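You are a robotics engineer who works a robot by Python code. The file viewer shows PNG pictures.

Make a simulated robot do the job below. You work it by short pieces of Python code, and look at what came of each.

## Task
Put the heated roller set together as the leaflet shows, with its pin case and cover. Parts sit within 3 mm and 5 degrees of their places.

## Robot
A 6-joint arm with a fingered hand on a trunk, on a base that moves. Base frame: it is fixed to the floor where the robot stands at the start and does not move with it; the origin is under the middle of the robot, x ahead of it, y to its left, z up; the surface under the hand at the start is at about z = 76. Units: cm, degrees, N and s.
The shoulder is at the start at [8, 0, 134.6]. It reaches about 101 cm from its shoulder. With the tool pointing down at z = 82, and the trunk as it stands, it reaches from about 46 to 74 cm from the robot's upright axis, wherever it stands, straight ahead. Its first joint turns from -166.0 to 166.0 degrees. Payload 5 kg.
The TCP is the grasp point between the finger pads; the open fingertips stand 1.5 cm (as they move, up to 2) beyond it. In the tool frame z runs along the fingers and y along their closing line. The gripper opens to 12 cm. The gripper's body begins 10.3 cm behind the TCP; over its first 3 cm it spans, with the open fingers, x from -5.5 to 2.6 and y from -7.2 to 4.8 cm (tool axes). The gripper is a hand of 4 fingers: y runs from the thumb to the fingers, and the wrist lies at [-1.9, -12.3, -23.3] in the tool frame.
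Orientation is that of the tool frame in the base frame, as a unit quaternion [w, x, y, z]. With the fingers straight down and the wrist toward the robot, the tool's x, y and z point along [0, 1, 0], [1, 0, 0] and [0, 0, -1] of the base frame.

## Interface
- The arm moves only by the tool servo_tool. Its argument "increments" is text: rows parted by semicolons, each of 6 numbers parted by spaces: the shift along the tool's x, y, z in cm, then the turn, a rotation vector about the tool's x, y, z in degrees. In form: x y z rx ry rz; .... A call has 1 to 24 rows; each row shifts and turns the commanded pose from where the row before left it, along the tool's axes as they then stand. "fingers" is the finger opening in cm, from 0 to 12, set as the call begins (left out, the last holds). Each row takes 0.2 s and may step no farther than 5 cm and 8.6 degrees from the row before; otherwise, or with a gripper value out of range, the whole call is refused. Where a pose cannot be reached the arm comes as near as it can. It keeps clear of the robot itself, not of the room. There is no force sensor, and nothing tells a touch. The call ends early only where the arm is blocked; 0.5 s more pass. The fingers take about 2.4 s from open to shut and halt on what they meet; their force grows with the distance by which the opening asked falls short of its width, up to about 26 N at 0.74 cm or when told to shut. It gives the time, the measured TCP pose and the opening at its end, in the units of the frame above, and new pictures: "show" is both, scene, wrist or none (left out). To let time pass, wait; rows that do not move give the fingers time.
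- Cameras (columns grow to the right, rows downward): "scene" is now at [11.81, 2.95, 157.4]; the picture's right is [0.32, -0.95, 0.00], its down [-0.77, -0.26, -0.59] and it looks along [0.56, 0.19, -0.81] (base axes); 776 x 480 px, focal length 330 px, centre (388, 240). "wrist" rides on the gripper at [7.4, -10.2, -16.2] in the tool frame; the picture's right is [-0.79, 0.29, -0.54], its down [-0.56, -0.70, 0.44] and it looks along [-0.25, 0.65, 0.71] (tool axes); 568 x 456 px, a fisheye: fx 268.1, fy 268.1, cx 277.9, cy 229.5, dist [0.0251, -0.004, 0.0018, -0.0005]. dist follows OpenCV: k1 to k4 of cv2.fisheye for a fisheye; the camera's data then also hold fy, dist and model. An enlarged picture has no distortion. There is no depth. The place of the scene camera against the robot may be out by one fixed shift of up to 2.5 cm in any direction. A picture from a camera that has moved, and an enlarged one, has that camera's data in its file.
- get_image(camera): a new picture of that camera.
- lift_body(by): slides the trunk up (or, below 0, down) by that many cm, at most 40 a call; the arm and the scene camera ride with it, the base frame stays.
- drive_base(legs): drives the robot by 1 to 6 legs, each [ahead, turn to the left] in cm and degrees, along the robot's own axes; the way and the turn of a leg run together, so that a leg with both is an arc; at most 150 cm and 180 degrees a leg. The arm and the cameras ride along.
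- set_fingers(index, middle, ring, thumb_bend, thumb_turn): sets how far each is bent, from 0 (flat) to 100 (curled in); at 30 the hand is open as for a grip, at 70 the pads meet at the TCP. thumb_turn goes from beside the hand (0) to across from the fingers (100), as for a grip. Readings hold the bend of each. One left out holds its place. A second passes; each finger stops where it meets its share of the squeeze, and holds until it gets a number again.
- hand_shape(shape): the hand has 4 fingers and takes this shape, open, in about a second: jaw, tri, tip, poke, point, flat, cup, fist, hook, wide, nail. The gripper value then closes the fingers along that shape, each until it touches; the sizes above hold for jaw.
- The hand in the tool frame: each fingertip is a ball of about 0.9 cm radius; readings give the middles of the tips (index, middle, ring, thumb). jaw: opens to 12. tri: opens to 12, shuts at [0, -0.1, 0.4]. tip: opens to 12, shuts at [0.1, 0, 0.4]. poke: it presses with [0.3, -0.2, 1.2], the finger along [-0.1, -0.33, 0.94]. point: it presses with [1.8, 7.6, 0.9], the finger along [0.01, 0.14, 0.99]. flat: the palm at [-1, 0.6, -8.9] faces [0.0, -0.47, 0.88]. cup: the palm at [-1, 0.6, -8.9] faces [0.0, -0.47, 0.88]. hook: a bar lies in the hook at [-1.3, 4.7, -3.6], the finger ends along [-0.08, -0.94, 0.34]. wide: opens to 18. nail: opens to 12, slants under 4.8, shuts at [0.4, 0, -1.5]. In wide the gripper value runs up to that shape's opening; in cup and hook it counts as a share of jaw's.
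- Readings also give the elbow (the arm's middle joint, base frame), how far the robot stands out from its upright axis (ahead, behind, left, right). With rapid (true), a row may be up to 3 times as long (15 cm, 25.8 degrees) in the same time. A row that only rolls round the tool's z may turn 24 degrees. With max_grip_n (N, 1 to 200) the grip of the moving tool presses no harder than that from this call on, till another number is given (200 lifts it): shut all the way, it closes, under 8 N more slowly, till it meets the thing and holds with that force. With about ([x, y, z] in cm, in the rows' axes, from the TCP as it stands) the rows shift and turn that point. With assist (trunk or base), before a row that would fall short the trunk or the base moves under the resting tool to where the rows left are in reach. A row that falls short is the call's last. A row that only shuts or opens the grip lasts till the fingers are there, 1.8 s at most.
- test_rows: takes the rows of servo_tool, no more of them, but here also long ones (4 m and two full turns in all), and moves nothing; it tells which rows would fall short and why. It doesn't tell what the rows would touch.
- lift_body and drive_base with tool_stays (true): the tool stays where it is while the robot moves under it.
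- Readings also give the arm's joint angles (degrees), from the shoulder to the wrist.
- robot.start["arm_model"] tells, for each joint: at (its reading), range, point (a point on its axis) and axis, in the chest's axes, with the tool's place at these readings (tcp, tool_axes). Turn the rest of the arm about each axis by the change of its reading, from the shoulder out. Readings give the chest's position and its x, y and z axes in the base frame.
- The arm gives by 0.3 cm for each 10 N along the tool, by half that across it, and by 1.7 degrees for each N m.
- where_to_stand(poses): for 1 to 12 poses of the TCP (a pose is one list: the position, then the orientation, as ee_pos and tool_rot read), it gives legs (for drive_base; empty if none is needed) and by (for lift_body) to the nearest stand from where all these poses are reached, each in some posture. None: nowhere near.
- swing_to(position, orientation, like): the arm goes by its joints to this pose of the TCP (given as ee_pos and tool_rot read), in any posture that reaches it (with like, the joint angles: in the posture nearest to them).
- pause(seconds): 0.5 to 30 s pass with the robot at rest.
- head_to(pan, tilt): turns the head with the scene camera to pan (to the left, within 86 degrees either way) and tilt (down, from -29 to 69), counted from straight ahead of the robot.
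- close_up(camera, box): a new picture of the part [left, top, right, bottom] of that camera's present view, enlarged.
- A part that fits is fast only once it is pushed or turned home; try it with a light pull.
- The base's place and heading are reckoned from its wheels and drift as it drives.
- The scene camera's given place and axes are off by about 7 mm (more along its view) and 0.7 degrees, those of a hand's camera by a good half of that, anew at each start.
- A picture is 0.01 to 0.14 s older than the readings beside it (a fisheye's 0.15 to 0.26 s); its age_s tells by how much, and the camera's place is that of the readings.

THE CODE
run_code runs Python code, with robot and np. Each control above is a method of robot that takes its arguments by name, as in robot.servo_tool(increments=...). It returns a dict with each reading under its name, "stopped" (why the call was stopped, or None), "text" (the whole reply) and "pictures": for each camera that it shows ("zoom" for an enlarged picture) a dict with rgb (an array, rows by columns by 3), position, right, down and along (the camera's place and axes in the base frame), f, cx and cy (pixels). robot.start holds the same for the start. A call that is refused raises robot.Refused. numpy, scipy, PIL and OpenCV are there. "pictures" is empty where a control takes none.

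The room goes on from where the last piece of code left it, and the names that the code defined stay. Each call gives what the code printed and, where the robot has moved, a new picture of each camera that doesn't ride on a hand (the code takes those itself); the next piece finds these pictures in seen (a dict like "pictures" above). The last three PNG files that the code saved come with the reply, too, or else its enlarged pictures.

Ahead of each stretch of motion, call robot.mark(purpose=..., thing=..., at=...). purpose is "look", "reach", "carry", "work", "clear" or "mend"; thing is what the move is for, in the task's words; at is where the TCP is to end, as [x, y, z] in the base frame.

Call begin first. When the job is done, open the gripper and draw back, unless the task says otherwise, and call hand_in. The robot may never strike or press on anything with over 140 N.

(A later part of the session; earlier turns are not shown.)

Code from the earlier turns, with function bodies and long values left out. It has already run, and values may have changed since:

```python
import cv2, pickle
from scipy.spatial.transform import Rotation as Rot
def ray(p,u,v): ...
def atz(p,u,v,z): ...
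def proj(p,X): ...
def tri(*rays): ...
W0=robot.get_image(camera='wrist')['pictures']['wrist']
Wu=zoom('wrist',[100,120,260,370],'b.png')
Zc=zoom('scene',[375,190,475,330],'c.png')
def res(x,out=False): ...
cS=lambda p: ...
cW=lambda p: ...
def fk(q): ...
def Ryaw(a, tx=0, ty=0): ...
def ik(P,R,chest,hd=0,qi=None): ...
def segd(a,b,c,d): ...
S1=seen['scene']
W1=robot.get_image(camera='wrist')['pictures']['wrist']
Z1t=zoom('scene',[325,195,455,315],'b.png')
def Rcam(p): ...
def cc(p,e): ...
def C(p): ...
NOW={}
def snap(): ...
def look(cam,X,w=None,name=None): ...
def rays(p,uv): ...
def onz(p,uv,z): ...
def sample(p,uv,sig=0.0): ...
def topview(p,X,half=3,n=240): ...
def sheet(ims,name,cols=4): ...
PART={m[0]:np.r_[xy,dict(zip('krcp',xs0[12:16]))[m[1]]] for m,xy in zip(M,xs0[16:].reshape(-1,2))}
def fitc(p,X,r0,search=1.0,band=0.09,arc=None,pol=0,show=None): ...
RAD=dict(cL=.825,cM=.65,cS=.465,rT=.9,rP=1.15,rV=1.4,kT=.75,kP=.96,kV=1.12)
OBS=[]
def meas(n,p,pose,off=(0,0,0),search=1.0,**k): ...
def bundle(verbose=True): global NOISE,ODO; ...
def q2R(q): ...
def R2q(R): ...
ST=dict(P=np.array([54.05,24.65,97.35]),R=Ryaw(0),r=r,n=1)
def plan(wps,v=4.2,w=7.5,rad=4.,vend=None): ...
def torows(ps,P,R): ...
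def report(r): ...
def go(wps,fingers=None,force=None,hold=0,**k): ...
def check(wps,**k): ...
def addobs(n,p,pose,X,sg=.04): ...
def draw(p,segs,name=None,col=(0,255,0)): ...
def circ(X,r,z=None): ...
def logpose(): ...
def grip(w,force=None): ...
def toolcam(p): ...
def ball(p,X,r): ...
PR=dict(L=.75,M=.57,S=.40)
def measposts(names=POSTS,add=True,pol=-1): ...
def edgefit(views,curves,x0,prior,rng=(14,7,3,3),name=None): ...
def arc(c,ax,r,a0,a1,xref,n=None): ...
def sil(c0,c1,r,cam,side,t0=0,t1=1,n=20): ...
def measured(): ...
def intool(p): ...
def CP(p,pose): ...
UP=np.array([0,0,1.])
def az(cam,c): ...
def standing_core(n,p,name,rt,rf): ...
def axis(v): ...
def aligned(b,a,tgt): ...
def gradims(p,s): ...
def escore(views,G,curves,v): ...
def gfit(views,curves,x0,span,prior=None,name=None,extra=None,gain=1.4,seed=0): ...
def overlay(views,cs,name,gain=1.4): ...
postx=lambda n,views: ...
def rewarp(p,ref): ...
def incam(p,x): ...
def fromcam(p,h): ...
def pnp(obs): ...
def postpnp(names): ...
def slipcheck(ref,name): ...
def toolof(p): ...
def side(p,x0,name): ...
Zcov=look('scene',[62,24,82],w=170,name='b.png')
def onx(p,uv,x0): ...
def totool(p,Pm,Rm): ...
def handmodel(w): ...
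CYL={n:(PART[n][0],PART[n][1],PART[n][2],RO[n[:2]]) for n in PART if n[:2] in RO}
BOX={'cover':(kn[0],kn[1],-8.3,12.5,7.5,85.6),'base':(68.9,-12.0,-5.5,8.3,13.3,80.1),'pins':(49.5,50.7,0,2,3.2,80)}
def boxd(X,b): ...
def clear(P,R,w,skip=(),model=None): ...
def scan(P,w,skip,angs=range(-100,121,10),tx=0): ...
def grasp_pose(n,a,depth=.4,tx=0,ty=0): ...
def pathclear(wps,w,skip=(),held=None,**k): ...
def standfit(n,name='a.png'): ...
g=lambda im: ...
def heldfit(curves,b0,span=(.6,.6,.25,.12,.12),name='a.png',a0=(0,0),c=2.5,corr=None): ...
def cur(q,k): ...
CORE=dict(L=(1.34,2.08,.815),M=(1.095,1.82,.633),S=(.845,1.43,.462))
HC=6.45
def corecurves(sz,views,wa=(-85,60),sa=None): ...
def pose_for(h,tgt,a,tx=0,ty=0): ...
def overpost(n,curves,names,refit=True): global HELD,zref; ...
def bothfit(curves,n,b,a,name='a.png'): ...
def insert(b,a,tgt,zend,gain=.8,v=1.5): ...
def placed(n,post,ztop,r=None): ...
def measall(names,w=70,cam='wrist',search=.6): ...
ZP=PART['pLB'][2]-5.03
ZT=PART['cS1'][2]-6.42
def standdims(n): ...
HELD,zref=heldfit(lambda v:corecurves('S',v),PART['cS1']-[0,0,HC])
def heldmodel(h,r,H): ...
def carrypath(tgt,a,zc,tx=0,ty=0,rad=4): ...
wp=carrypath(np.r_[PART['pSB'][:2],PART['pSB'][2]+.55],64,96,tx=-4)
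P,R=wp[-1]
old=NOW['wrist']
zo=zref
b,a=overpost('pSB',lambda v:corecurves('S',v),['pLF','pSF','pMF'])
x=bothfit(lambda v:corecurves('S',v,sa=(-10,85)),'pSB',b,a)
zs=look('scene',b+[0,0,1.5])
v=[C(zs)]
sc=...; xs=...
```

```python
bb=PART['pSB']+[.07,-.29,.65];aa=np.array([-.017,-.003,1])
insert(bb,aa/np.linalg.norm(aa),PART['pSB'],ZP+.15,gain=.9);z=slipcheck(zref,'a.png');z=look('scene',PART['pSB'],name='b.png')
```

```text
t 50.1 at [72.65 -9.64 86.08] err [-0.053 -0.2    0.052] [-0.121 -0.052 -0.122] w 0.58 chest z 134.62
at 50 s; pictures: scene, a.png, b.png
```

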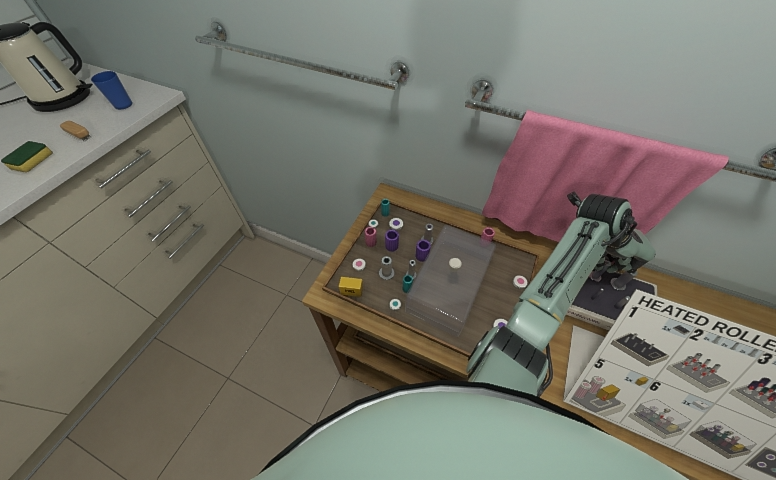

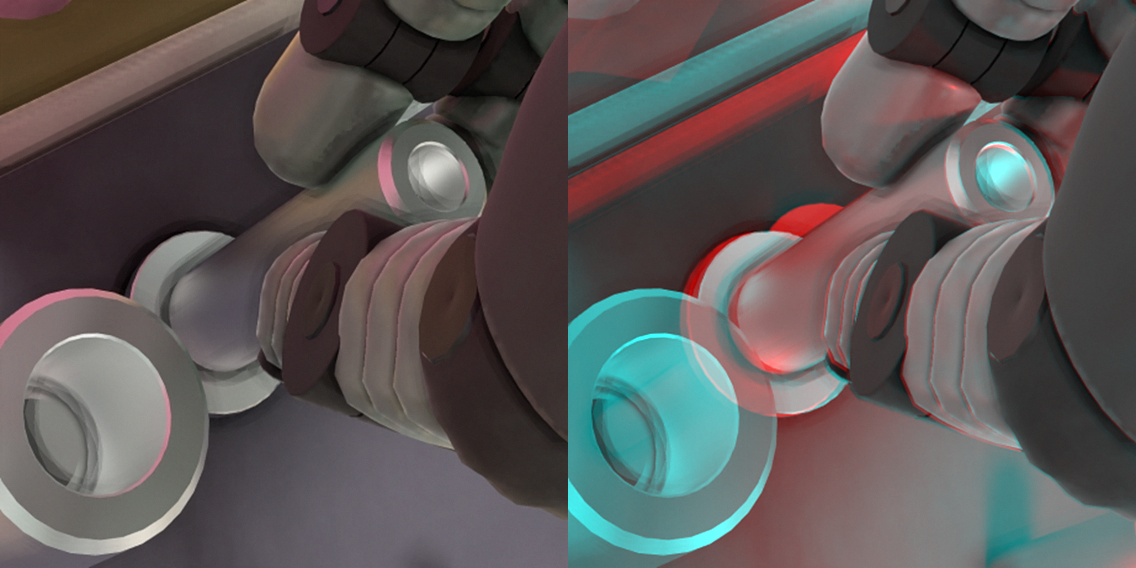

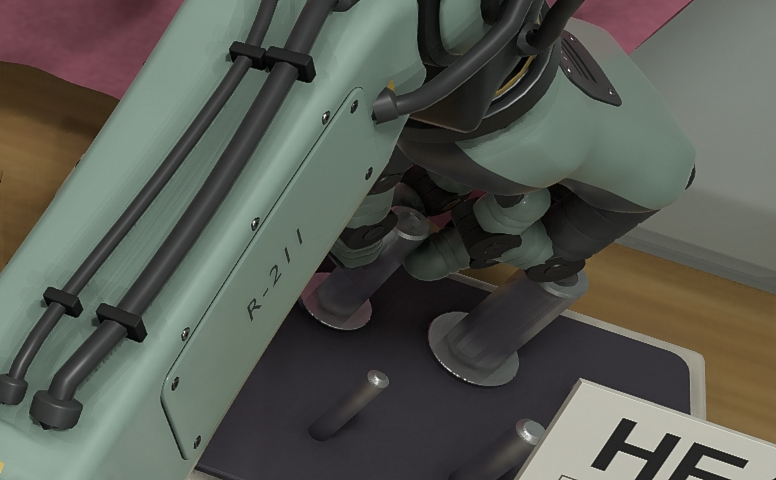

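```python
def release(w,thing):
    robot.mark(purpose='clear',thing=thing,at=list(ST['P']+[0,0,5]));grip(w)
def topcheck(n,name='a.png'):
    z=look('wrist',PART[n]-[0,0,1],w=90);p=C(z);X,rr,e,im=fitc(p,PART[n],RAD[n[:2]],.6,pol=0 if n[0]=='c' else 1,arc=None)
    Pt,Rt=toolof(z);a=Rt.T@UP;c=Rt.T@(X-Pt);top=c[2];c=c+a*(.45-c[2])/a[2]
    print('top',X-PART[n],'r %.3f e %.3f'%(rr,e),'at pads',c,'top z %.2f'%top);overlay([p],lambda k:[circ(X,rr)],name,1.2);return X,c
def reach(n,a,w,thing,tx=0,ty=0,depth=.4,zc=93,hover=5,dry=False,via=None):
    P,R=grasp_pose(n,a,depth,tx,ty);P0=ST['P'].copy()
    wp=[(np.r_[P0[:2],zc],ST['R'])]+(via or [])+[(np.r_[P[:2],max(zc-1,P[2]+hover+2)],R),(P+[0,0,hover],R)]
    print('at grasp',clear(P,R,w,(n,)));check(wp,rad=5);pathclear(wp,ST['r']['gripper_width'],(n,),rad=5)
    if dry:return
    robot.mark(purpose='reach',thing=thing,at=list(P));go(wp,rad=5);snap()
    z=look('wrist',PART[n],w=70);X,rr,e,im=fitc(C(z),PART[n],RAD[n[:2]],.6,pol=0 if n[0]=='c' else 1);Pt,Rt=toolof(z)
    d=(X-PART[n])-(Pt-ST['P']);d[2]=0;print('hover: part',X-PART[n],'hand',Pt-ST['P'],'r %.3f e %.3f'%(rr,e))
    if e>.03 or np.linalg.norm(d)>.6:d*=0;print('not used')
    go([(P+d*.7,R)],fingers=w,v=2.5);snap();return topcheck(n)
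placed('cS1','pSB',ZP+6.42);release(1.8,'the small core on its post')
X,c=reach('cL1',10,4.0,'the large core in the middle of the tray',zc=93)
```

```text
t 51.6 at [72.68 -9.62 86.07] err [-0.023 -0.18   0.042] [-0.12  -0.049 -0.01 ] w 1.8 chest z 134.62 
tips [[1.2, 1.79, 0.46], [-1.2, 1.82, 0.49], [-3.24, -0.78, -6.75], [-0.05, -1.96, 0.39]]
at grasp (np.float64(2.2255268396432175), 'rV1')
rows 18 ik err 0.00 leaflet 15.8 maxstep 6 [-29.   8.   0. 116. -22. -94.  32.]
path clear [('0.2', 'cS1'), ('1.4', 'towel')] min 0.2
t 56.2 at [57.35 42.38 87.55] err [-0.31  -0.034  0.106] [ 0.074 -0.088  0.022] w 1.72 chest z 134.62 
hover: part [-0.055 -0.024  0.   ] hand [-0.208 -0.001  0.05 ] r 0.805 e 0.013
t 58.1 at [57.63 42.28 82.47] err [-0.138 -0.117  0.026] [ 0.074 -0.088  0.022] w 3.81 chest z 134.62 
top [-0.151  0.061  0.   ] r 0.795 e 0.006 at pads [0.187 0.059 0.45 ] top z -0.35
at 58 s; pictures: scene, a.png
```

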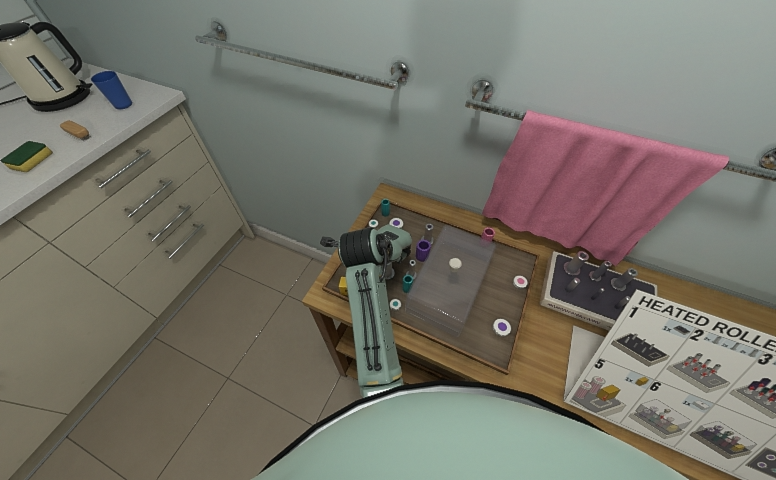

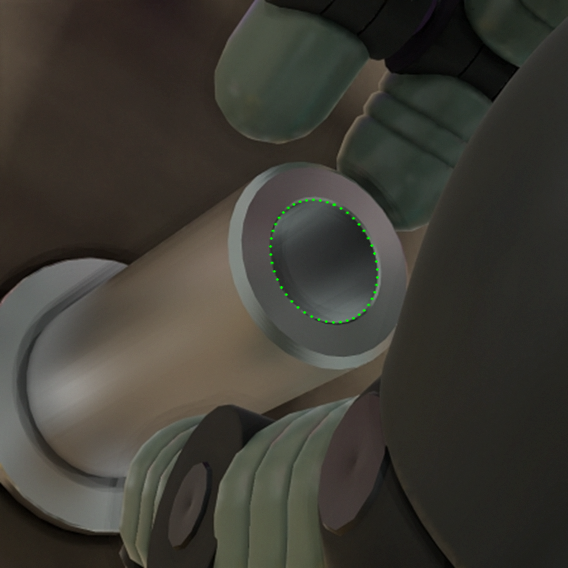

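```python
GC=np.array([.05,.26])
grip(0,force=12);snap()
HELD,zref=heldfit(lambda v:corecurves('L',v),X-[0,0,HC],name='b.png')
def carry(n,post,a,r,H,thing,gap=.55,tx=0,ty=0,zc=96,via=None,ztop=None,dry=False,rad=6):
    zt=PART[post][2] if ztop is None else ztop
    wp=carrypath(np.r_[PART[post][:2],zt+gap],a,zc,tx,ty)
    if via is not None:wp.insert(1,(via,Rot.from_matrix([wp[0][1],wp[1][1]]).mean().as_matrix()))
    check(wp,rad=rad);pathclear(wp,ST['r']['gripper_width'],(n,post),held=heldmodel(HELD,r,H),rad=rad)
    if dry:return wp
    robot.mark(purpose='carry',thing=thing,at=list(wp[-1][0]-[0,0,min(H,5)+gap]));go(wp,rad=rad);snap()
wp=carry('cL1','pLF',55,2.1,6.4,'a large core, onto the front large post',zc=97.5,dry=True)
print(clear(wp[-1][0]-[0,0,5.55],wp[-1][1],3.1,('pLF',)))
```

```text
t 59.4 at [57.63 42.29 82.51] err [-0.138 -0.107  0.066] [ 0.074 -0.088  0.022] w 1.76 chest z 134.62 
tips [[1.08, 1.83, 0.48], [-1.07, 1.67, 0.54], [-3.32, -0.84, -6.59], [0.05, -2.08, 0.39]]
held [57.818 42.418 76.425] tilt [ 0.2 -0.3] score 2.21 | tool [ 0.185 -0.008  6.1  ] [-0.004  0.007 -1.   ] at pads [0.16  0.033 0.45 ]
rows 18 ik err 0.00 leaflet 20.6 maxstep 6 [ 20.  24.   0. 100. -20. -92.  28.]
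path clear [] min 3.4
(np.float64(1.541222299223314), 'pSF')
at 59 s; pictures: scene, b.png
```

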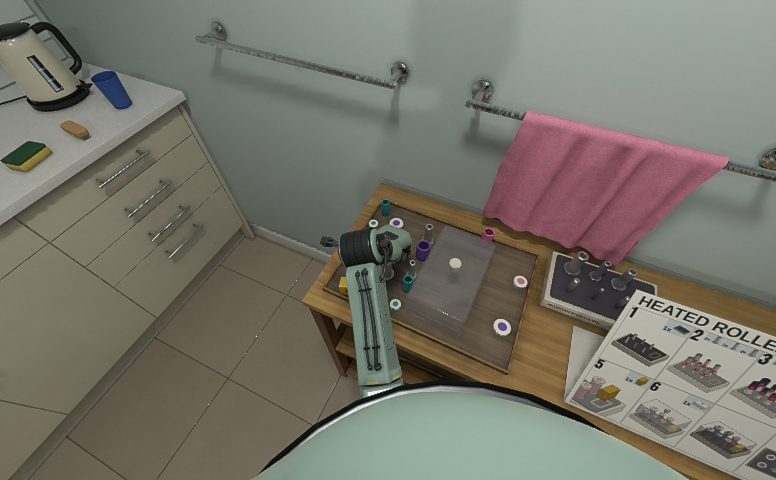

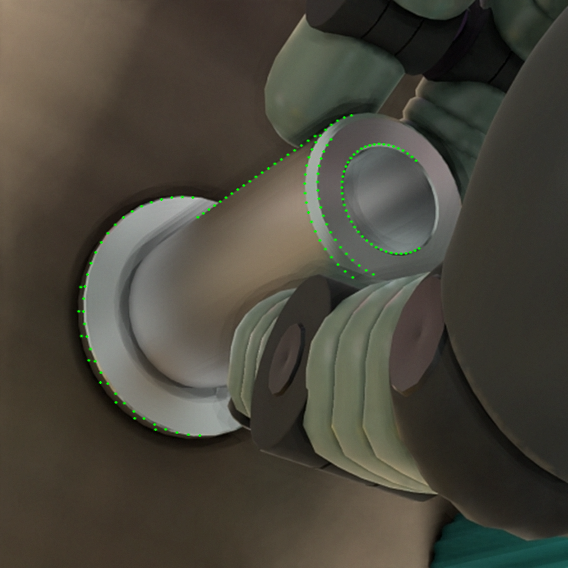

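```python
RAD.update(dL=.815,dM=.633,dS=.466)
def register(ds):
    zs=look('scene',[69.5,-10,84]);p=C(zs);ims=[]
    for n in ds:
        X0=np.r_[PART['p'+n[1:]][:2],ZP+6.42];X,rr,e,im=fitc(p,X0,RAD[n[:2]],.4,pol=0,band=.06);ims.append(im)
        print(n,X-X0,'r %.3f e %.3f'%(rr,e));PART[n]=X0+np.clip(X-X0,-.06,.06)*.5
    return ims
def lmpnp(names):
    obs=[];used=[]
    for n in names:
        isp=n[0]=='p';X0=PART[n]-[0,0,.2*isp];r0=PR[n[1]] if isp else RAD[n[:2]]
        u,v_=proj(C(NOW['wrist']),X0)
        if np.hypot(u-278,v_-229)>265 or not(15<u<555 and 15<v_<440):continue
        zz=look('wrist',X0,w=60 if r0<.9 else 90)
        try:X,rr,e,im=fitc(C(zz),X0,r0,.55,band=.06,pol=-1 if isp else (1 if n[0] in 'ke' else 0))
        except Exception:continue
        if abs(rr/r0-1)<.04 and e<(.025 if n[0]=='e' else .012):obs.append((X0,zz,proj(C(zz),X)));used.append((n,(X-X0)[:2].round(2).tolist()))
    e,m=pnp(obs);print('pnp',used,e,round(m,3))
postpnp=lmpnp
sheet(register(['dLB','dSB','dMB']),'b.png')
carry('cL1','pLF',68,2.1,6.4,'a large core, onto the front large post',zc=97.5)
b,a=overpost('pLF',lambda v:corecurves('L',v),['dLB','dSB','dMB','pSF','pMF','kP2'])
x=bothfit(lambda v:corecurves('L',v,sa=(-30,85)),'pLF',b,a)
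```

```text
dLB [ 0.086 -0.105  0.   ] r 0.797 e 0.010
dSB [ 0.172 -0.078  0.   ] r 0.457 e 0.006
dMB [ 0.042 -0.023  0.   ] r 0.618 e 0.011
rows 18 ik err 0.00 leaflet 21.6 maxstep 6 [ 18.  26.   0.  97. -28. -96.  40.]
path clear [] min 3.4
t 63.5 at [66.26 -3.74 91.69] err [-0.093 -0.136 -0.037] [0.207 0.108 0.147] w 1.74 chest z 134.62 
pnp [('dLB', [-0.04, 0.03]), ('dSB', [0.07, 0.06]), ('dMB', [-0.02, 0.11]), ('kP2', [0.05, 0.0])] [ 0.042 -0.024 -0.081  0.021  0.032 -0.065] 0.064
rigid guess [-0.16  -0.141  0.564] [ 0.004 -0.002  1.   ]
held [66.461 -3.762 85.716] tilt [-0.3 -1.2] score 2.07 | tool [0.267 0.073 6.024] [-0.021  0.021 -1.   ] at pads [0.153 0.193 0.45 ]
refit [-0.053 -0.184  0.64 ] [-0.005 -0.022  1.   ]
both [-0.062 -0.24   0.521] [-0.3 -1.5] 1.93
at 63 s; pictures: scene, b.png, a.png
```

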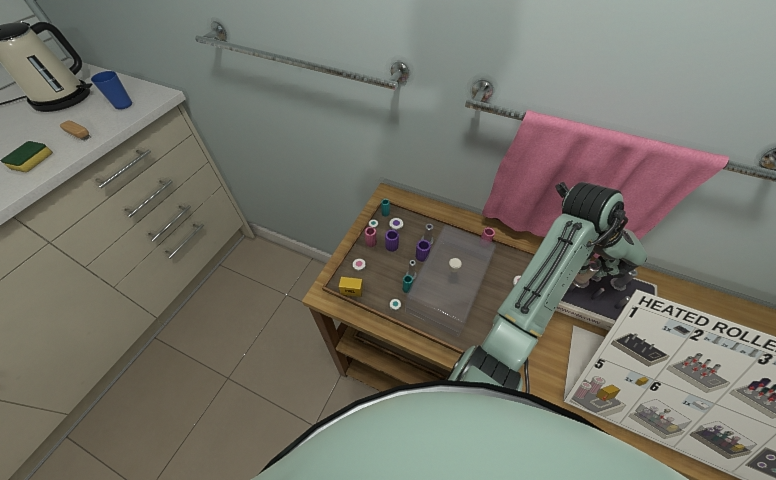

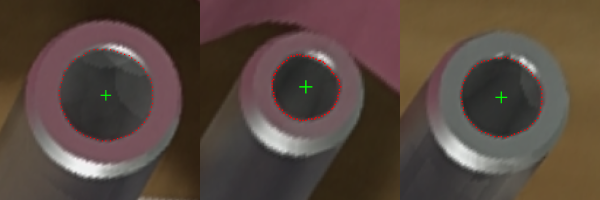

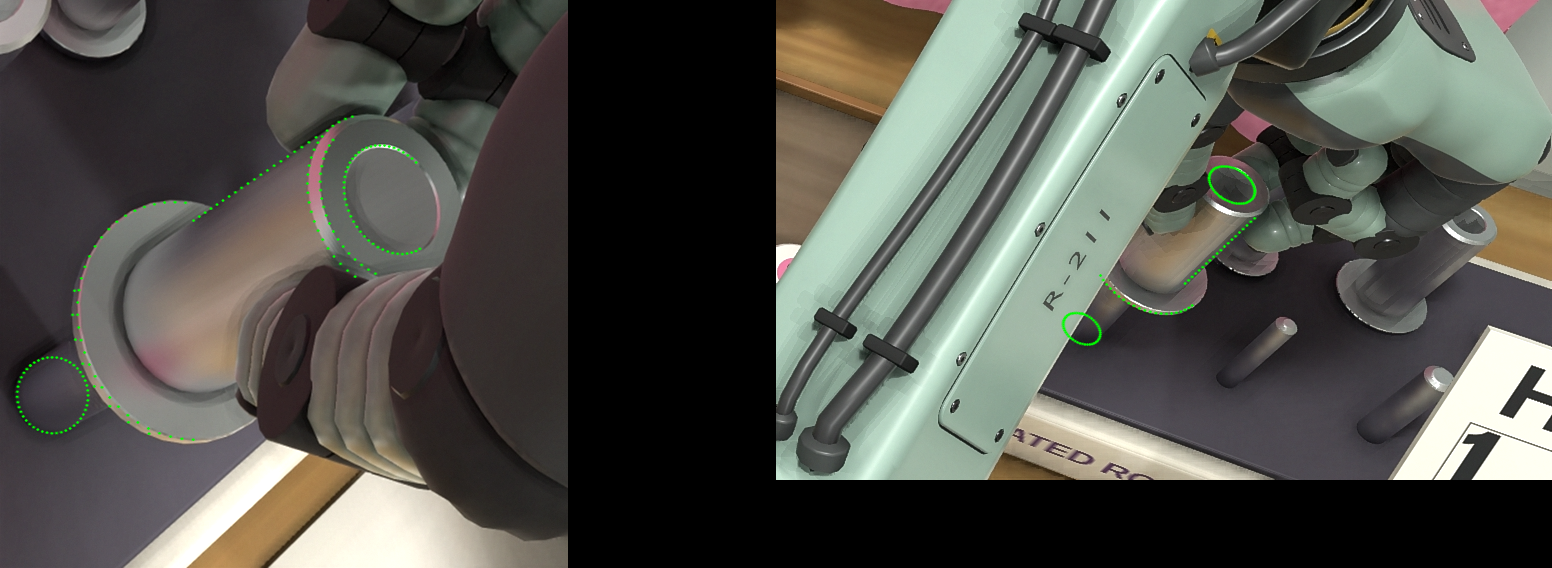

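```python
insert((x[:3]+b)/2,(axis(x)+a)/2,PART['pLF'],ZP-.05,gain=.9);z=slipcheck(zref,'a.png')
print('cS2');
for tx,ty in[(0,0),(0,10),(0,-10),(-8,0),(-8,10),(-8,-10)]:
    o=[]
    for a_ in range(-100,101,10):
        P,R=grasp_pose('cS2',a_,.3,tx,ty);c,k=clear(P,R,2.4,('cS2','cL1'))
        if c>0:o.append('%d:%.1f %s'%(a_,c,k))
    print(tx,ty,' | '.join(o))
```

```text
t 65.4 at [66.47 -3.37 86.24] err [ 0.033 -0.101  0.179] [-0.057 -0.281 -0.32 ] w 1.74 chest z 134.51 
cS2
0 0 
0 10 
0 -10 -20:0.3 rT2 | -10:0.1 rT2
-8 0 
-8 10 
-8 -10
at 65 s; pictures: scene, a.png
```

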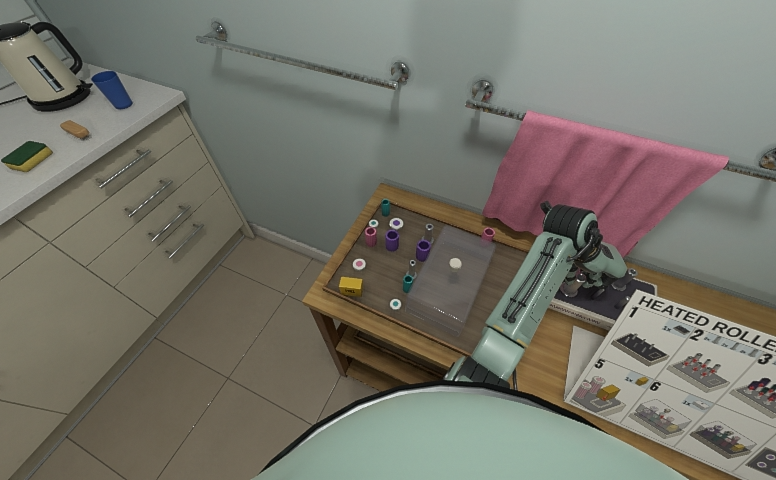

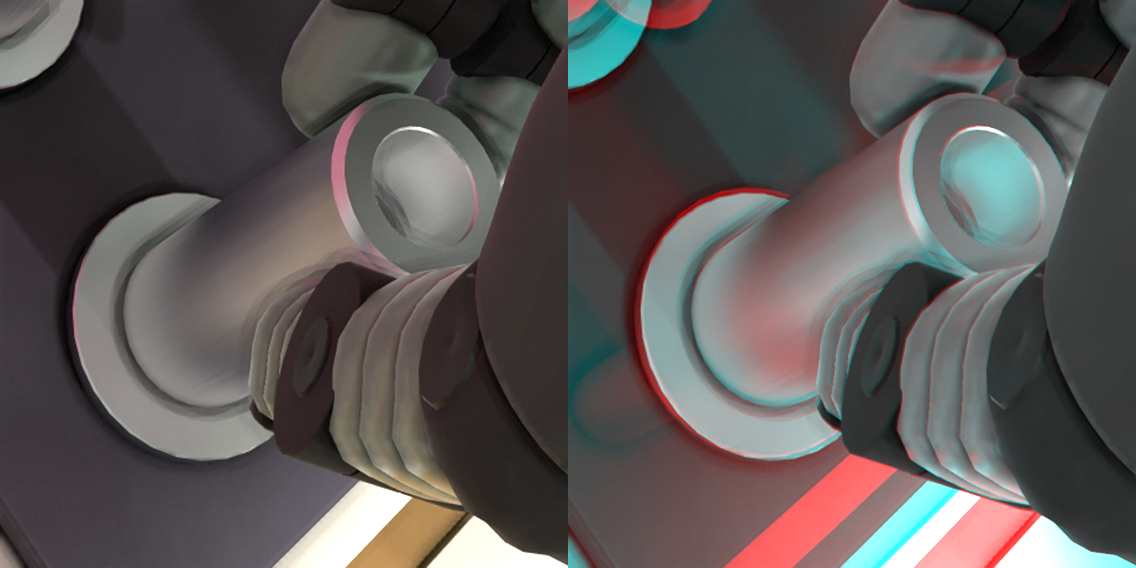

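```python
placed('cL1','pLF',ZP+6.42);release(3.1,'the large core on its post')
o2=[o for o in OBS if o['pose']==2 and o['p']['cam']=='wrist'][0]['p']
W2=dict({k:v for k,v in W0.items() if k!='rgb'},position=o2['position'],right=o2['right'],down=o2['down'],along=o2['along'],cam='wrist');W2c=CP(W2,2)
W1['cam']='wrist'
kn=tri(ray(C(Zcov),376,209),ray(W2c,133.5,280.5),ray(CP(W1,1),261.5,262.5));print('knob',kn)
for nm,a_,b_ in [('BL',(330,36),(56,183)),('BR',(566,122),(181,184)),('FL',(157,358),(88,433))]:print(nm,tri(ray(C(Zcov),*a_),ray(W2c,*b_)))
snap();Zc2=look('scene',[59,31,82],w=130,name='a.png')
Zc3=look('scene',[68,29,82],w=130,name='b.png')
```

```text
t 66.7 at [66.39 -3.33 85.8 ] err [-0.047 -0.061 -0.261] [-0.057 -0.281 -0.32 ] w 3.03 chest z 134.5 
tips [[1.15, 2.49, 0.51], [-1.19, 2.53, 0.55], [-3.3, -0.76, -6.75], [-0.05, -2.64, 0.35]]
knob (array([60.607, 23.919, 88.525]), [1.75168708657817, 1.228430557518533, 0.5718932938098374])
BL (array([91.104, 30.92 , 62.83 ]), [0.9953568310506272, 0.9953568310506379])
BR (array([68.504, 16.605, 89.555]), [0.854033828612978, 0.8540338286129934])
FL (array([50.328, 33.199, 82.148]), [1.1134089460637697, 1.1134089460637886])
at 67 s; pictures: scene, a.png, b.png
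```

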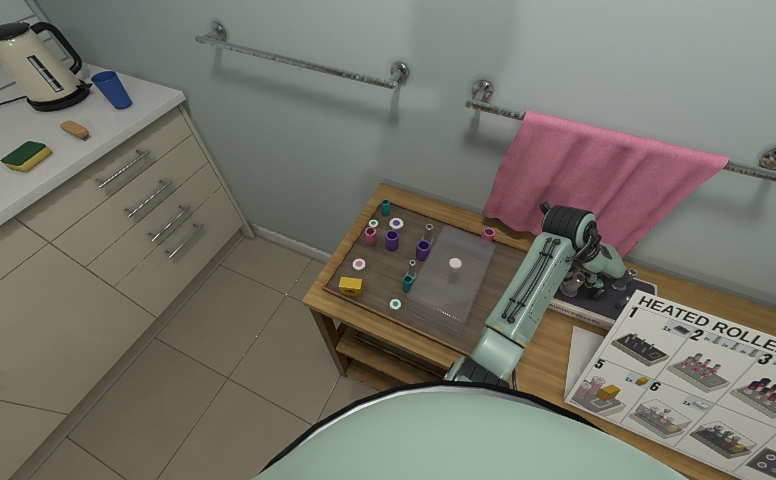

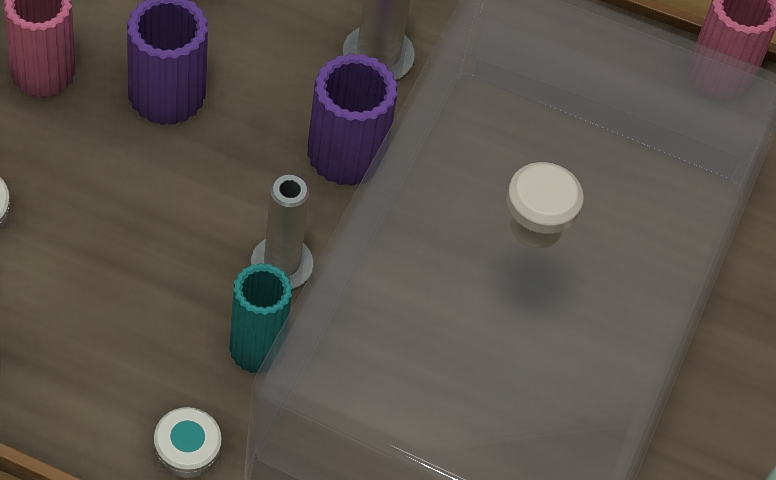

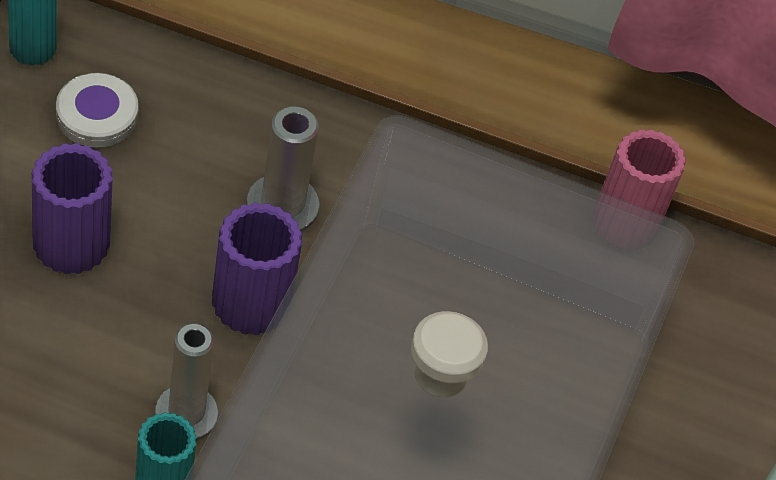

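```python
print(proj(W2c,PART['rP2']),'seen 133,173');print(proj(W2c,PART['kP2']),'seen 217,240');print(proj(W2c,PART['rT2']),'seen 38,393')
print(proj(CP(W1,1),PART['kT2']),'seen 104,301')
print(W2['position'],W2['along'],[ (o['n'],o['p']['along']) for o in OBS if o['pose']==2 and o['p']['cam']=='wrist'])
print(tri(ray(C(Zc2),546,192),ray(CP(W1,1),261.5,262.5)))
```

```text
[132.647 172.948] seen 133,173
[218.491 239.925] seen 217,240
[ 35.885 393.965] seen 38,393
[103.722 300.871] seen 104,301
[ 56.09  26.53 110.81] [ 0.227 -0.662 -0.715] [('rP2', array([ 0.227, -0.662, -0.715])), ('cL2', array([ 0.227, -0.662, -0.715])), ('kP2', array([ 0.227, -0.662, -0.715])), ('cM2', array([ 0.227, -0.662, -0.715])), ('cM1', array([ 0.227, -0.662, -0.715])), ('rV2', array([ 0.227, -0.662, -0.715])), ('rT2', array([ 0.227, -0.662, -0.715])), ('cS2', array([ 0.227, -0.662, -0.715]))]
(array([56.036, 25.428, 94.493]), [0.5972187460816514, 0.5972187460816779])
at 67 s; pictures: none, as the robot has not moved
```

```python
def unodo(p):
    Ro=Rot.from_euler('z',ODO[2],degrees=True).as_matrix();q=dict(p);q['position']=Ro.T@(p['position']-np.r_[ODO[:2],0])
    for k in('right','down','along'):q[k]=Ro.T@p[k]
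    return q
RS_=[('S0',ray(unodo(C(Zc)),238,126)),('W0',ray(unodo(CP(Wu,0)),180,57)),('W1',ray(CP(W1,1),261.5,262.5)),('W2',ray(W2c,133.5,280.5)),('Snow',ray(C(Zc2),546,192)),('Scov',ray(C(Zcov),376,209))]
for z_ in (87,88):print(z_,[(n,(o+d*(z_-o[2])/d[2])[:2].round(2).tolist()) for n,(o,d) in RS_])
print(tri(*[r_ for _,r_ in RS_[:4]]))
S1['cam']='scene'
a=rewarp(Z1t,Zc2).astype(float);b_=Zc2['rgb'].astype(float)
sheet([a.astype(np.uint8),np.clip(np.stack([a.mean(2),b_.mean(2),b_.mean(2)],-1)*1.5,0,255).astype(np.uint8)],'a.png')
```

```text
87 [('S0', [61.97, 22.95]), ('W0', [61.95, 23.05]), ('W1', [61.9, 22.81]), ('W2', [61.83, 22.69]), ('Snow', [60.35, 25.3]), ('Scov', [60.42, 25.34])]
88 [('S0', [61.23, 22.67]), ('W0', [61.15, 22.5]), ('W1', [61.21, 23.15]), ('W2', [61.57, 22.86]), ('Snow', [59.68, 25.32]), ('Scov', [59.75, 25.35])]
(array([61.716, 22.848, 87.32 ]), [0.01639544387026662, 0.033757949508466945, 0.06965647691442399, 0.10511380965029099])
at 67 s; pictures: a.png
```

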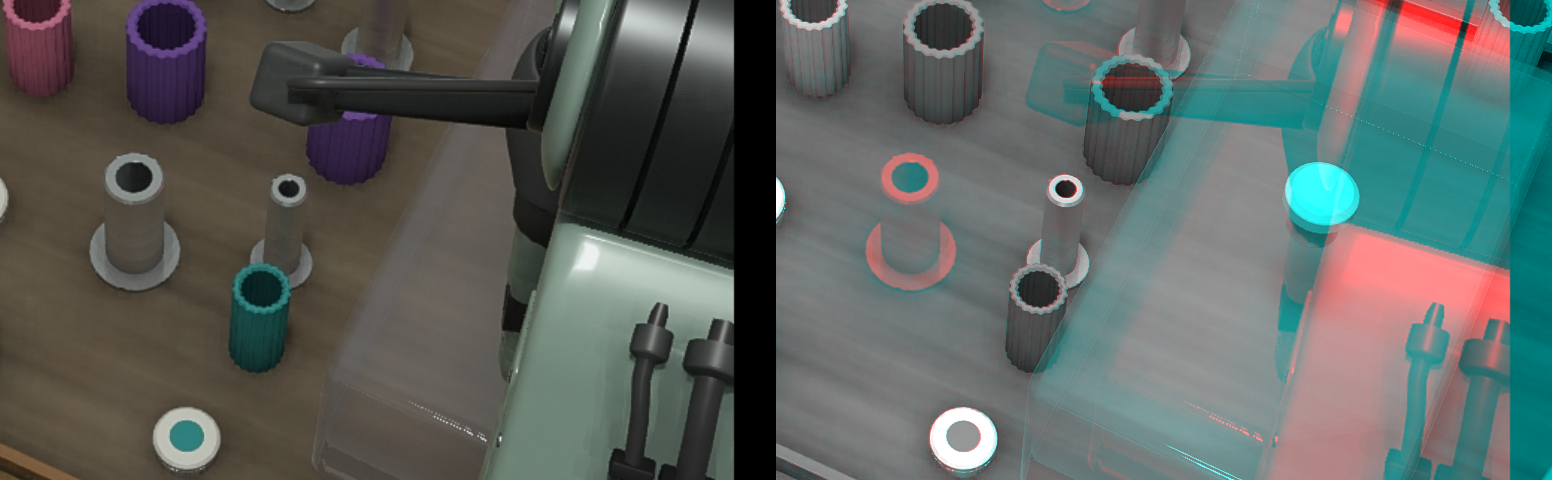

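```python
o3=[o for o in OBS if o['pose']==3 and o['p']['cam']=='wrist'][0]['p']
W3=dict(W2,position=o3['position'],right=o3['right'],down=o3['down'],along=o3['along']);print('pose 3 knob',atz(CP(W3,3),76,447,87.3))
Zc0=unodo(C(Zc));Wu0=unodo(CP(Wu,0))
for nm,a_,b_ in [('BL',(232,17),(56,183)),('BR',(384,76),(181,184)),('FL',(84,232),(88,433))]:print(nm,tri(ray(Zc0,*a_),ray(W2c,*b_)))
print('highlight',tri(ray(Zc0,241,297),ray(Wu0,88,274)))
def boxlines(cx,cy,yaw,L,Wd,z0,z1,n=25):
    c,s_=np.cos(np.radians(yaw)),np.sin(np.radians(yaw));K=[np.array([cx+c*a*L-s_*b*Wd,cy+s_*a*L+c*b*Wd]) for a,b in[(-1,1),(1,1),(1,-1),(-1,-1)]]
    t=np.linspace(0,1,n)[:,None];out=[]
    for i in range(4):
        for z_ in(z0,z1):out.append(np.r_[K[i],z_]*(1-t)+np.r_[K[(i+1)%4],z_]*t)
        out.append(np.r_[K[i],z0]*(1-t[::3])+np.r_[K[i],z1]*t[::3])
    return out
Zcov2=look('scene',[60,25,80],w=180)
overlay([C(Zcov2),Zc0],lambda k:boxlines(60.13,25.3,-8.3,12.3,7.3,ZT,84.6) if k==0 else boxlines(61.72,22.85,-8.3,12.3,7.3,ZT,84.6),'a.png',1.5)
```

```text
pose 3 knob [60.4   24.683 87.3  ]
BL (array([75.51 , 28.48 , 83.851]), [0.01993462041811879, 0.01993462041812398])
BR (array([72.232, 13.93 , 85.157]), [0.06818483651384533, 0.06818483651386734])
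FL (array([50.685, 31.475, 84.209]), [0.212385430959055, 0.2123854309590623])
highlight (array([49.215, 18.14 , 84.275]), [0.06309803735442733, 0.0630980373544295])
at 67 s; pictures: a.png
```

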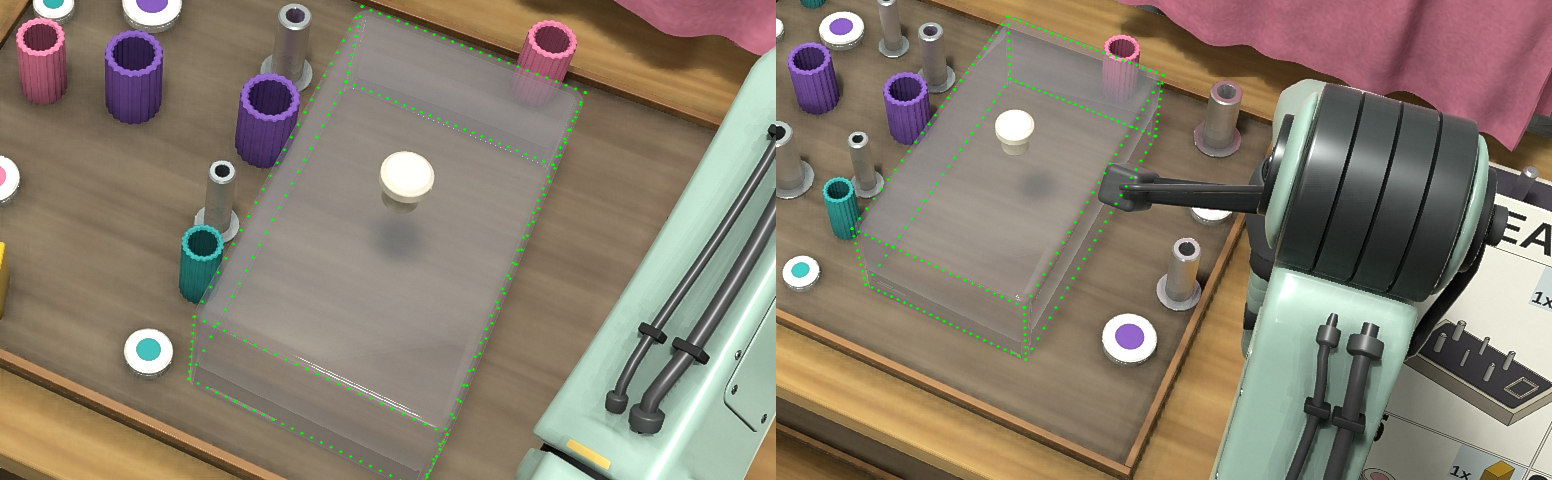

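```python
BOX['cover']=(60.13,25.3,-8.3,12.3,7.3,84.6);CYL['knob']=(60.13,25.3,87.3,1.7)
def gscan(n,w,depth=.35,tilts=((0,0),(0,-8),(0,-15),(0,10),(6,0),(6,-10),(-8,-10)),angs=range(-100,101,10),thr=.15):
    ch=np.array(ST['r']['chest position'])
    for tx,ty in tilts:
        o=[]
        for a_ in angs:
            P,R=grasp_pose(n,a_,depth,tx,ty);c,k=clear(P,R,w,(n,))
            if c>thr and ik(P,R,ch)[1]<.01:o.append('%d:%.1f %s'%(a_,c,k))
        print(n,tx,ty,' | '.join(o))
gscan('cS2',2.4);gscan('cM1',3.0)
```

```text
cS2 0 0 -20:0.2 cover
cS2 0 -8 -20:0.3 rT2
cS2 0 -15 -30:0.2 cover | -20:0.2 rT2 | 20:0.3 cover
cS2 0 10 
cS2 6 0 -20:0.4 rT2
cS2 6 -10 -30:0.3 cover | -20:0.3 rT2 | -10:0.2 rT2 | 0:0.2 rT2 | 10:0.2 cover
cS2 -8 -10 20:0.2 rT2
cM1 0 0 -30:0.3 cover | -20:0.8 rV2 | -10:0.6 rV2 | 0:0.6 rV2 | 10:0.4 cover
cM1 0 -8 -30:0.6 cover | -20:0.8 rV2 | -10:0.6 rV2 | 0:0.6 rV2 | 10:0.7 rV2 | 20:0.6 cover | 30:0.4 cover | 40:0.4 cover
cM1 0 -15 -40:0.3 cover | -30:0.9 cover | -20:0.7 rV2 | -10:0.6 rV2 | 0:0.6 rV2 | 10:0.7 rV2 | 20:0.9 rV2 | 30:0.9 cover | 40:0.7 cover
cM1 0 10 -20:0.4 cover
cM1 6 0 -40:0.3 cover | -30:0.7 cover | -20:1.0 rV2 | -10:0.8 rV2 | 0:0.7 cover | 10:0.3 cover
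cM1 6 -10 -40:0.5 cover | -30:1.0 cover | -20:1.0 rV2 | -10:0.8 rV2 | 0:0.8 rV2 | 10:0.8 rV2 | 20:0.6 cover | 30:0.3 cover | 40:0.2 cover
cM1 -8 -10 -30:0.4 cover | -20:0.5 rV2 | -10:0.3 rV2 | 0:0.3 rV2 | 10:0.4 rV2 | 20:0.6 rV2 | 30:0.9 cover | 40:0.7 cover
at 67 s; pictures: none, as the robot has not moved
```

```python
best=max(((clear(*grasp_pose('cS2',a_,.3,tx,ty),2.4,('cS2',)),a_,tx,ty) for a_ in range(-35,0,3) for tx in(0,3,6,9) for ty in(0,-3,-6,-9)),key=lambda t:t[0][0]-.01*abs(t[2])-.01*abs(t[3]));print(best)
_,a_,tx,ty=best;G=(tx,ty)
P,R=grasp_pose('cS2',a_,.3,tx,ty);print([clear(P+[0,0,d],R,3.0,('cS2',)) for d in(1,2,3,4)])
print('SF',[(aa,clear(np.r_[PART['pSF'][:2],86.2],Ryaw(aa,tx,ty),1.8,('pSF',))) for aa in(55,65,75,85)])
X,c=reach('cS2',a_,2.4,'the small core beside the cover',tx=tx,ty=ty,depth=.3,hover=4)
z=look('scene',PART['cS2'],name='b.png');z=look('wrist',PART['cS2'],w=220,name='c.png')
```

```text
((np.float64(0.46913337745032124), 'rV2'), -20, 9, 0)
[(np.float64(0.520919721748754), 'cover'), (np.float64(0.7732715572620286), 'cover'), (np.float64(1.0957998244717233), 'cover'), (np.float64(1.745840326923516), 'cover')]
SF [(55, (np.float64(1.200081218360808), 'pMF')), (65, (np.float64(0.7640549800691196), 'pMF')), (75, (np.float64(0.5439463162930873), 'pMF')), (85, (np.float64(0.5517824987836919), 'pMF'))]
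at grasp (np.float64(0.46913337745032124), 'rV2')
rows 18 ik err 0.00 leaflet 20.0 maxstep 6 [-11.  12.   0. 112.   4. -97.  -8.]
path clear [('0.4', 'cL1')] min 0.4
t 70.6 at [59.36 35.46 86.63] err [-0.141 -0.211  0.051] [ 0.014 -0.023 -0.154] w 3.02 chest z 134.5 
hover: part [-0.501  0.176  0.   ] hand [-0.008 -0.252  0.212] r 0.440 e 0.005
not used
t 71.9 at [59.46 35.46 82.58] err [-0.041 -0.211  0.001] [ 0.042 -0.183 -0.152] w 2.41 chest z 134.5 
top [-0.225  0.123  0.   ] r 0.454 e 0.005 at pads [0.334 0.096 0.45 ] top z -0.18
at 72 s; pictures: scene, a.png, b.png, c.png
```

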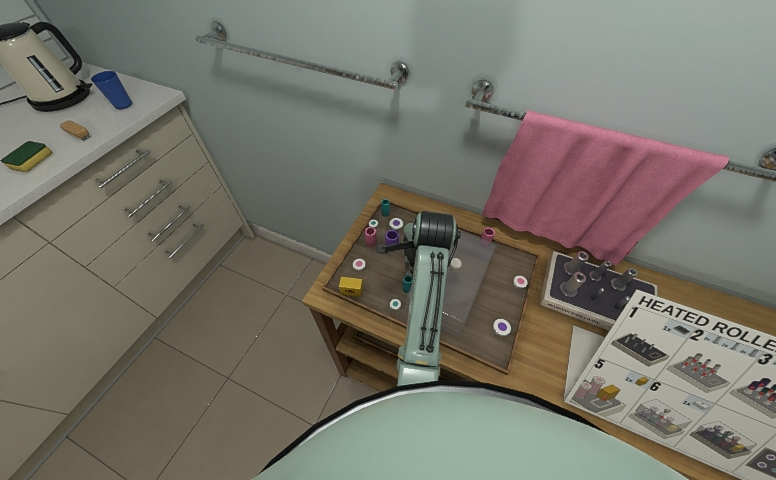

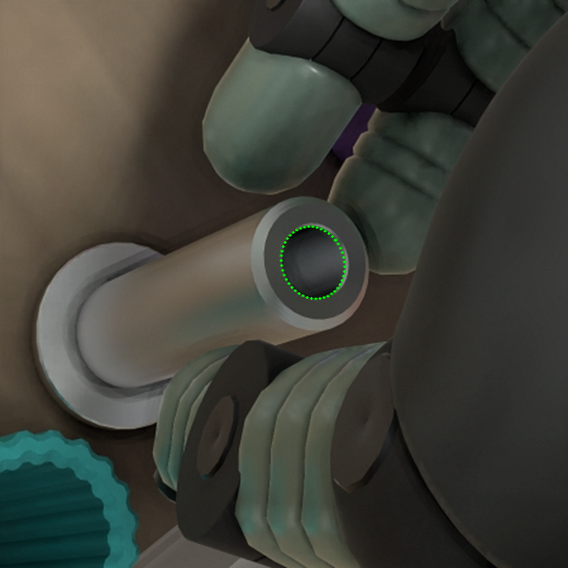

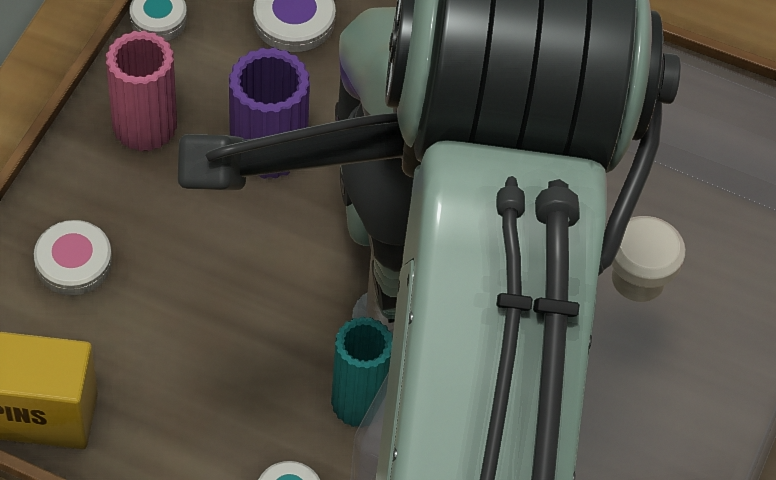

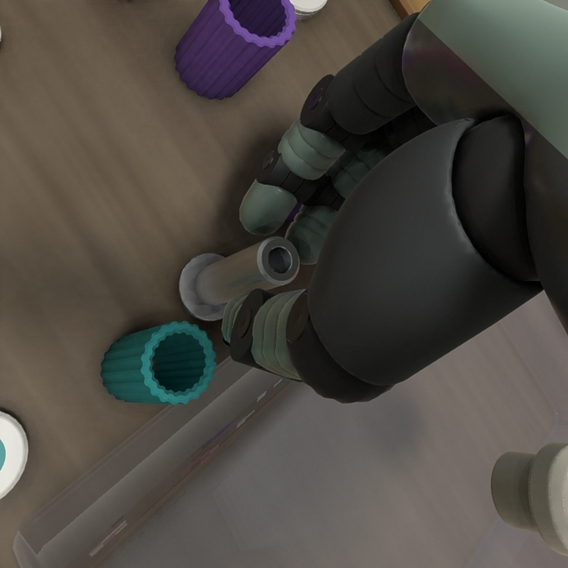

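```python
def standfit(n,curves,H,name='a.png',zs=.4):
    z=look('wrist',PART[n]-[0,0,H*.35],w=100);v=[C(z)]
    x,sc=gfit(v,curves(v),np.r_[PART[n][:2],PART[n][2]-H,0,0],[.6,.6,zs,.003,.003],name=name)
    Pt,Rt=toolof(z);a=Rt.T@UP;b=Rt.T@(x[:3]-Pt);c=b+a*(.45-b[2])/a[2]
    print('stand',x[:3]-PART[n]+[0,0,H],'score %.2f'%sc,'axis at pads',c,'top z',(b+a*H)[2].round(2));return x,c,(b+a*H)[2]
x,c,tz=standfit('cS2',lambda v:corecurves('S',v),HC)
```

```text
stand [-0.116  0.105 -0.155] score 2.33 axis at pads [0.281 0.194 0.45 ] top z -0.04
at 72 s; pictures: a.png
```

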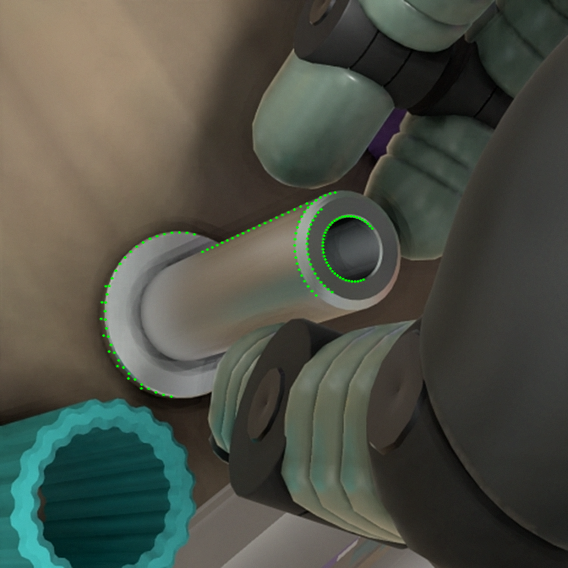

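```python
def settle(c,tz,want=-.45):
    d=ST['R']@np.r_[c[:2]-GC,0];d[2]=-(tz-want)
    go([(ST['P']+d,ST['R'])],v=1)
settle(c,tz)
grip(0,force=10);snap()
HELD,zref=heldfit(lambda v:corecurves('S',v),x[:3]+[0,0,.05],name='b.png')
wp=carry('cS2','pSF',62,1.45,6.4,'',zc=97.5,tx=9,dry=True);print(clear(wp[-1][0]-[0,0,5.55],wp[-1][1],1.8,('pSF',)))
P0=ST['P'];print([clear(P0+[0,0,d],ST['R'],1,('cS2',),heldmodel(HELD,1.45,6.4)) for d in(0,2,4,6)])
```

```text
t 72.3 at [59.31 35.86 82.38] err [-0.051 -0.006  0.207] [-0.051 -0.117 -0.147] w 2.41 chest z 134.5 
t 73.6 at [59.3  35.84 82.4 ] err [-0.061 -0.026  0.227] [-0.051 -0.117 -0.147] w 0.95 chest z 134.5 
tips [[1.15, 1.16, 0.54], [-1.1, 1.32, 0.53], [-3.27, -0.87, -6.61], [0.06, -1.62, 0.45]]
held [59.468 35.764 76.203] tilt [ 0.5 -0.4] score 2.21 | tool [-0.094  0.969  6.117] [-0.011 -0.149 -0.989] at pads [-0.154  0.116  0.45 ]
rows 19 ik err 0.00 leaflet 17.0 maxstep 7 [ 27.  32.   0.  89. -16. -98.  29.]
path clear [('1.1', 'cover'), ('1.5', 'cover')] min 1.1
(np.float64(1.0610325670154523), 'pMF')
[(np.float64(1.4833511024671824), 'cover'), (np.float64(1.4833511024671824), 'cover'), (np.float64(1.4908216540402057), 'cover'), (np.float64(1.4982922056132202), 'cover')]
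at 74 s; pictures: scene, b.png
```

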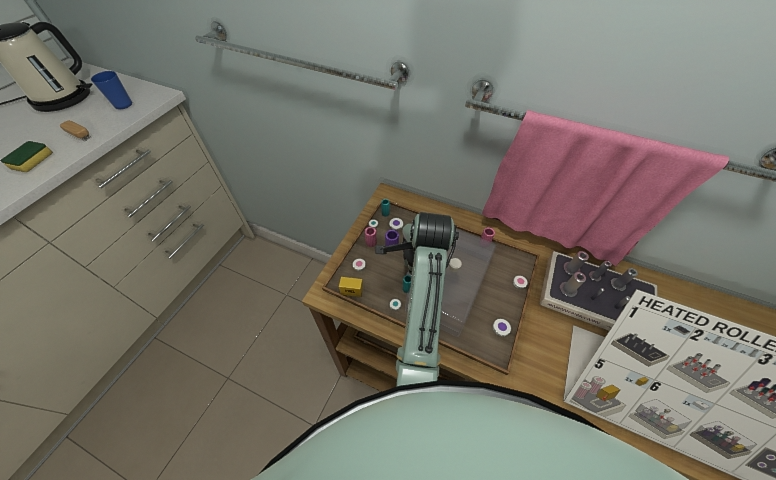

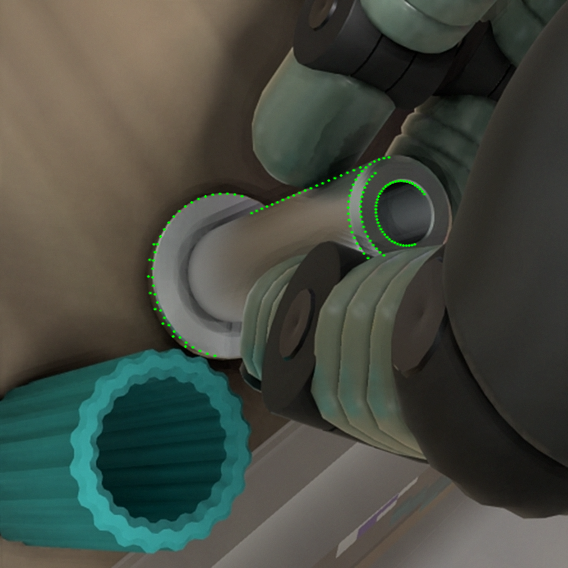

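```python
register(['dLF'])
carry('cS2','pSF',66,1.45,6.4,'a small core, onto the front small post',zc=98,tx=9,rad=5.5)
b,a=overpost('pSF',lambda v:corecurves('S',v),['dLB','dSB','dMB','dLF','pMF'])
x=bothfit(lambda v:corecurves('S',v,sa=(-10,85)),'pSF',b,a)
```

```text
dLF [ 0.174 -0.06   0.   ] r 0.798 e 0.010
rows 20 ik err 0.09 leaflet 17.1 maxstep 6 [ 26.  33.   0.  88. -18. -98.  33.]
path clear [('1.1', 'cover'), ('1.5', 'cover')] min 1.1
t 78.1 at [66.26 -9.37 92.02] err [ 0.14  -0.1    0.203] [ 0.141 -0.066  0.236] w 0.86 chest z 134.5 
pnp [('dLB', [-0.15, 0.08]), ('dSB', [-0.06, 0.14]), ('dMB', [-0.14, 0.16]), ('dLF', [-0.07, 0.12])] [ 0.053 -0.131 -0.045  0.073 -0.008 -0.048] 0.042
rigid guess [ 0.163 -0.231  0.78 ] [-0.    -0.001  1.   ]
held [65.859 -9.841 85.771] tilt [ 3.4 -1.6] score 1.54 | tool [-0.459  1.07   6.191] [ 0.033 -0.1   -0.994] at pads [-0.267  0.492  0.45 ]
refit [-0.135 -0.463  0.695] [ 0.06  -0.027  0.998]
both [-0.321 -0.172  1.06 ] [ 5.6 -2.4] 1.48
at 78 s; pictures: scene, a.png
```

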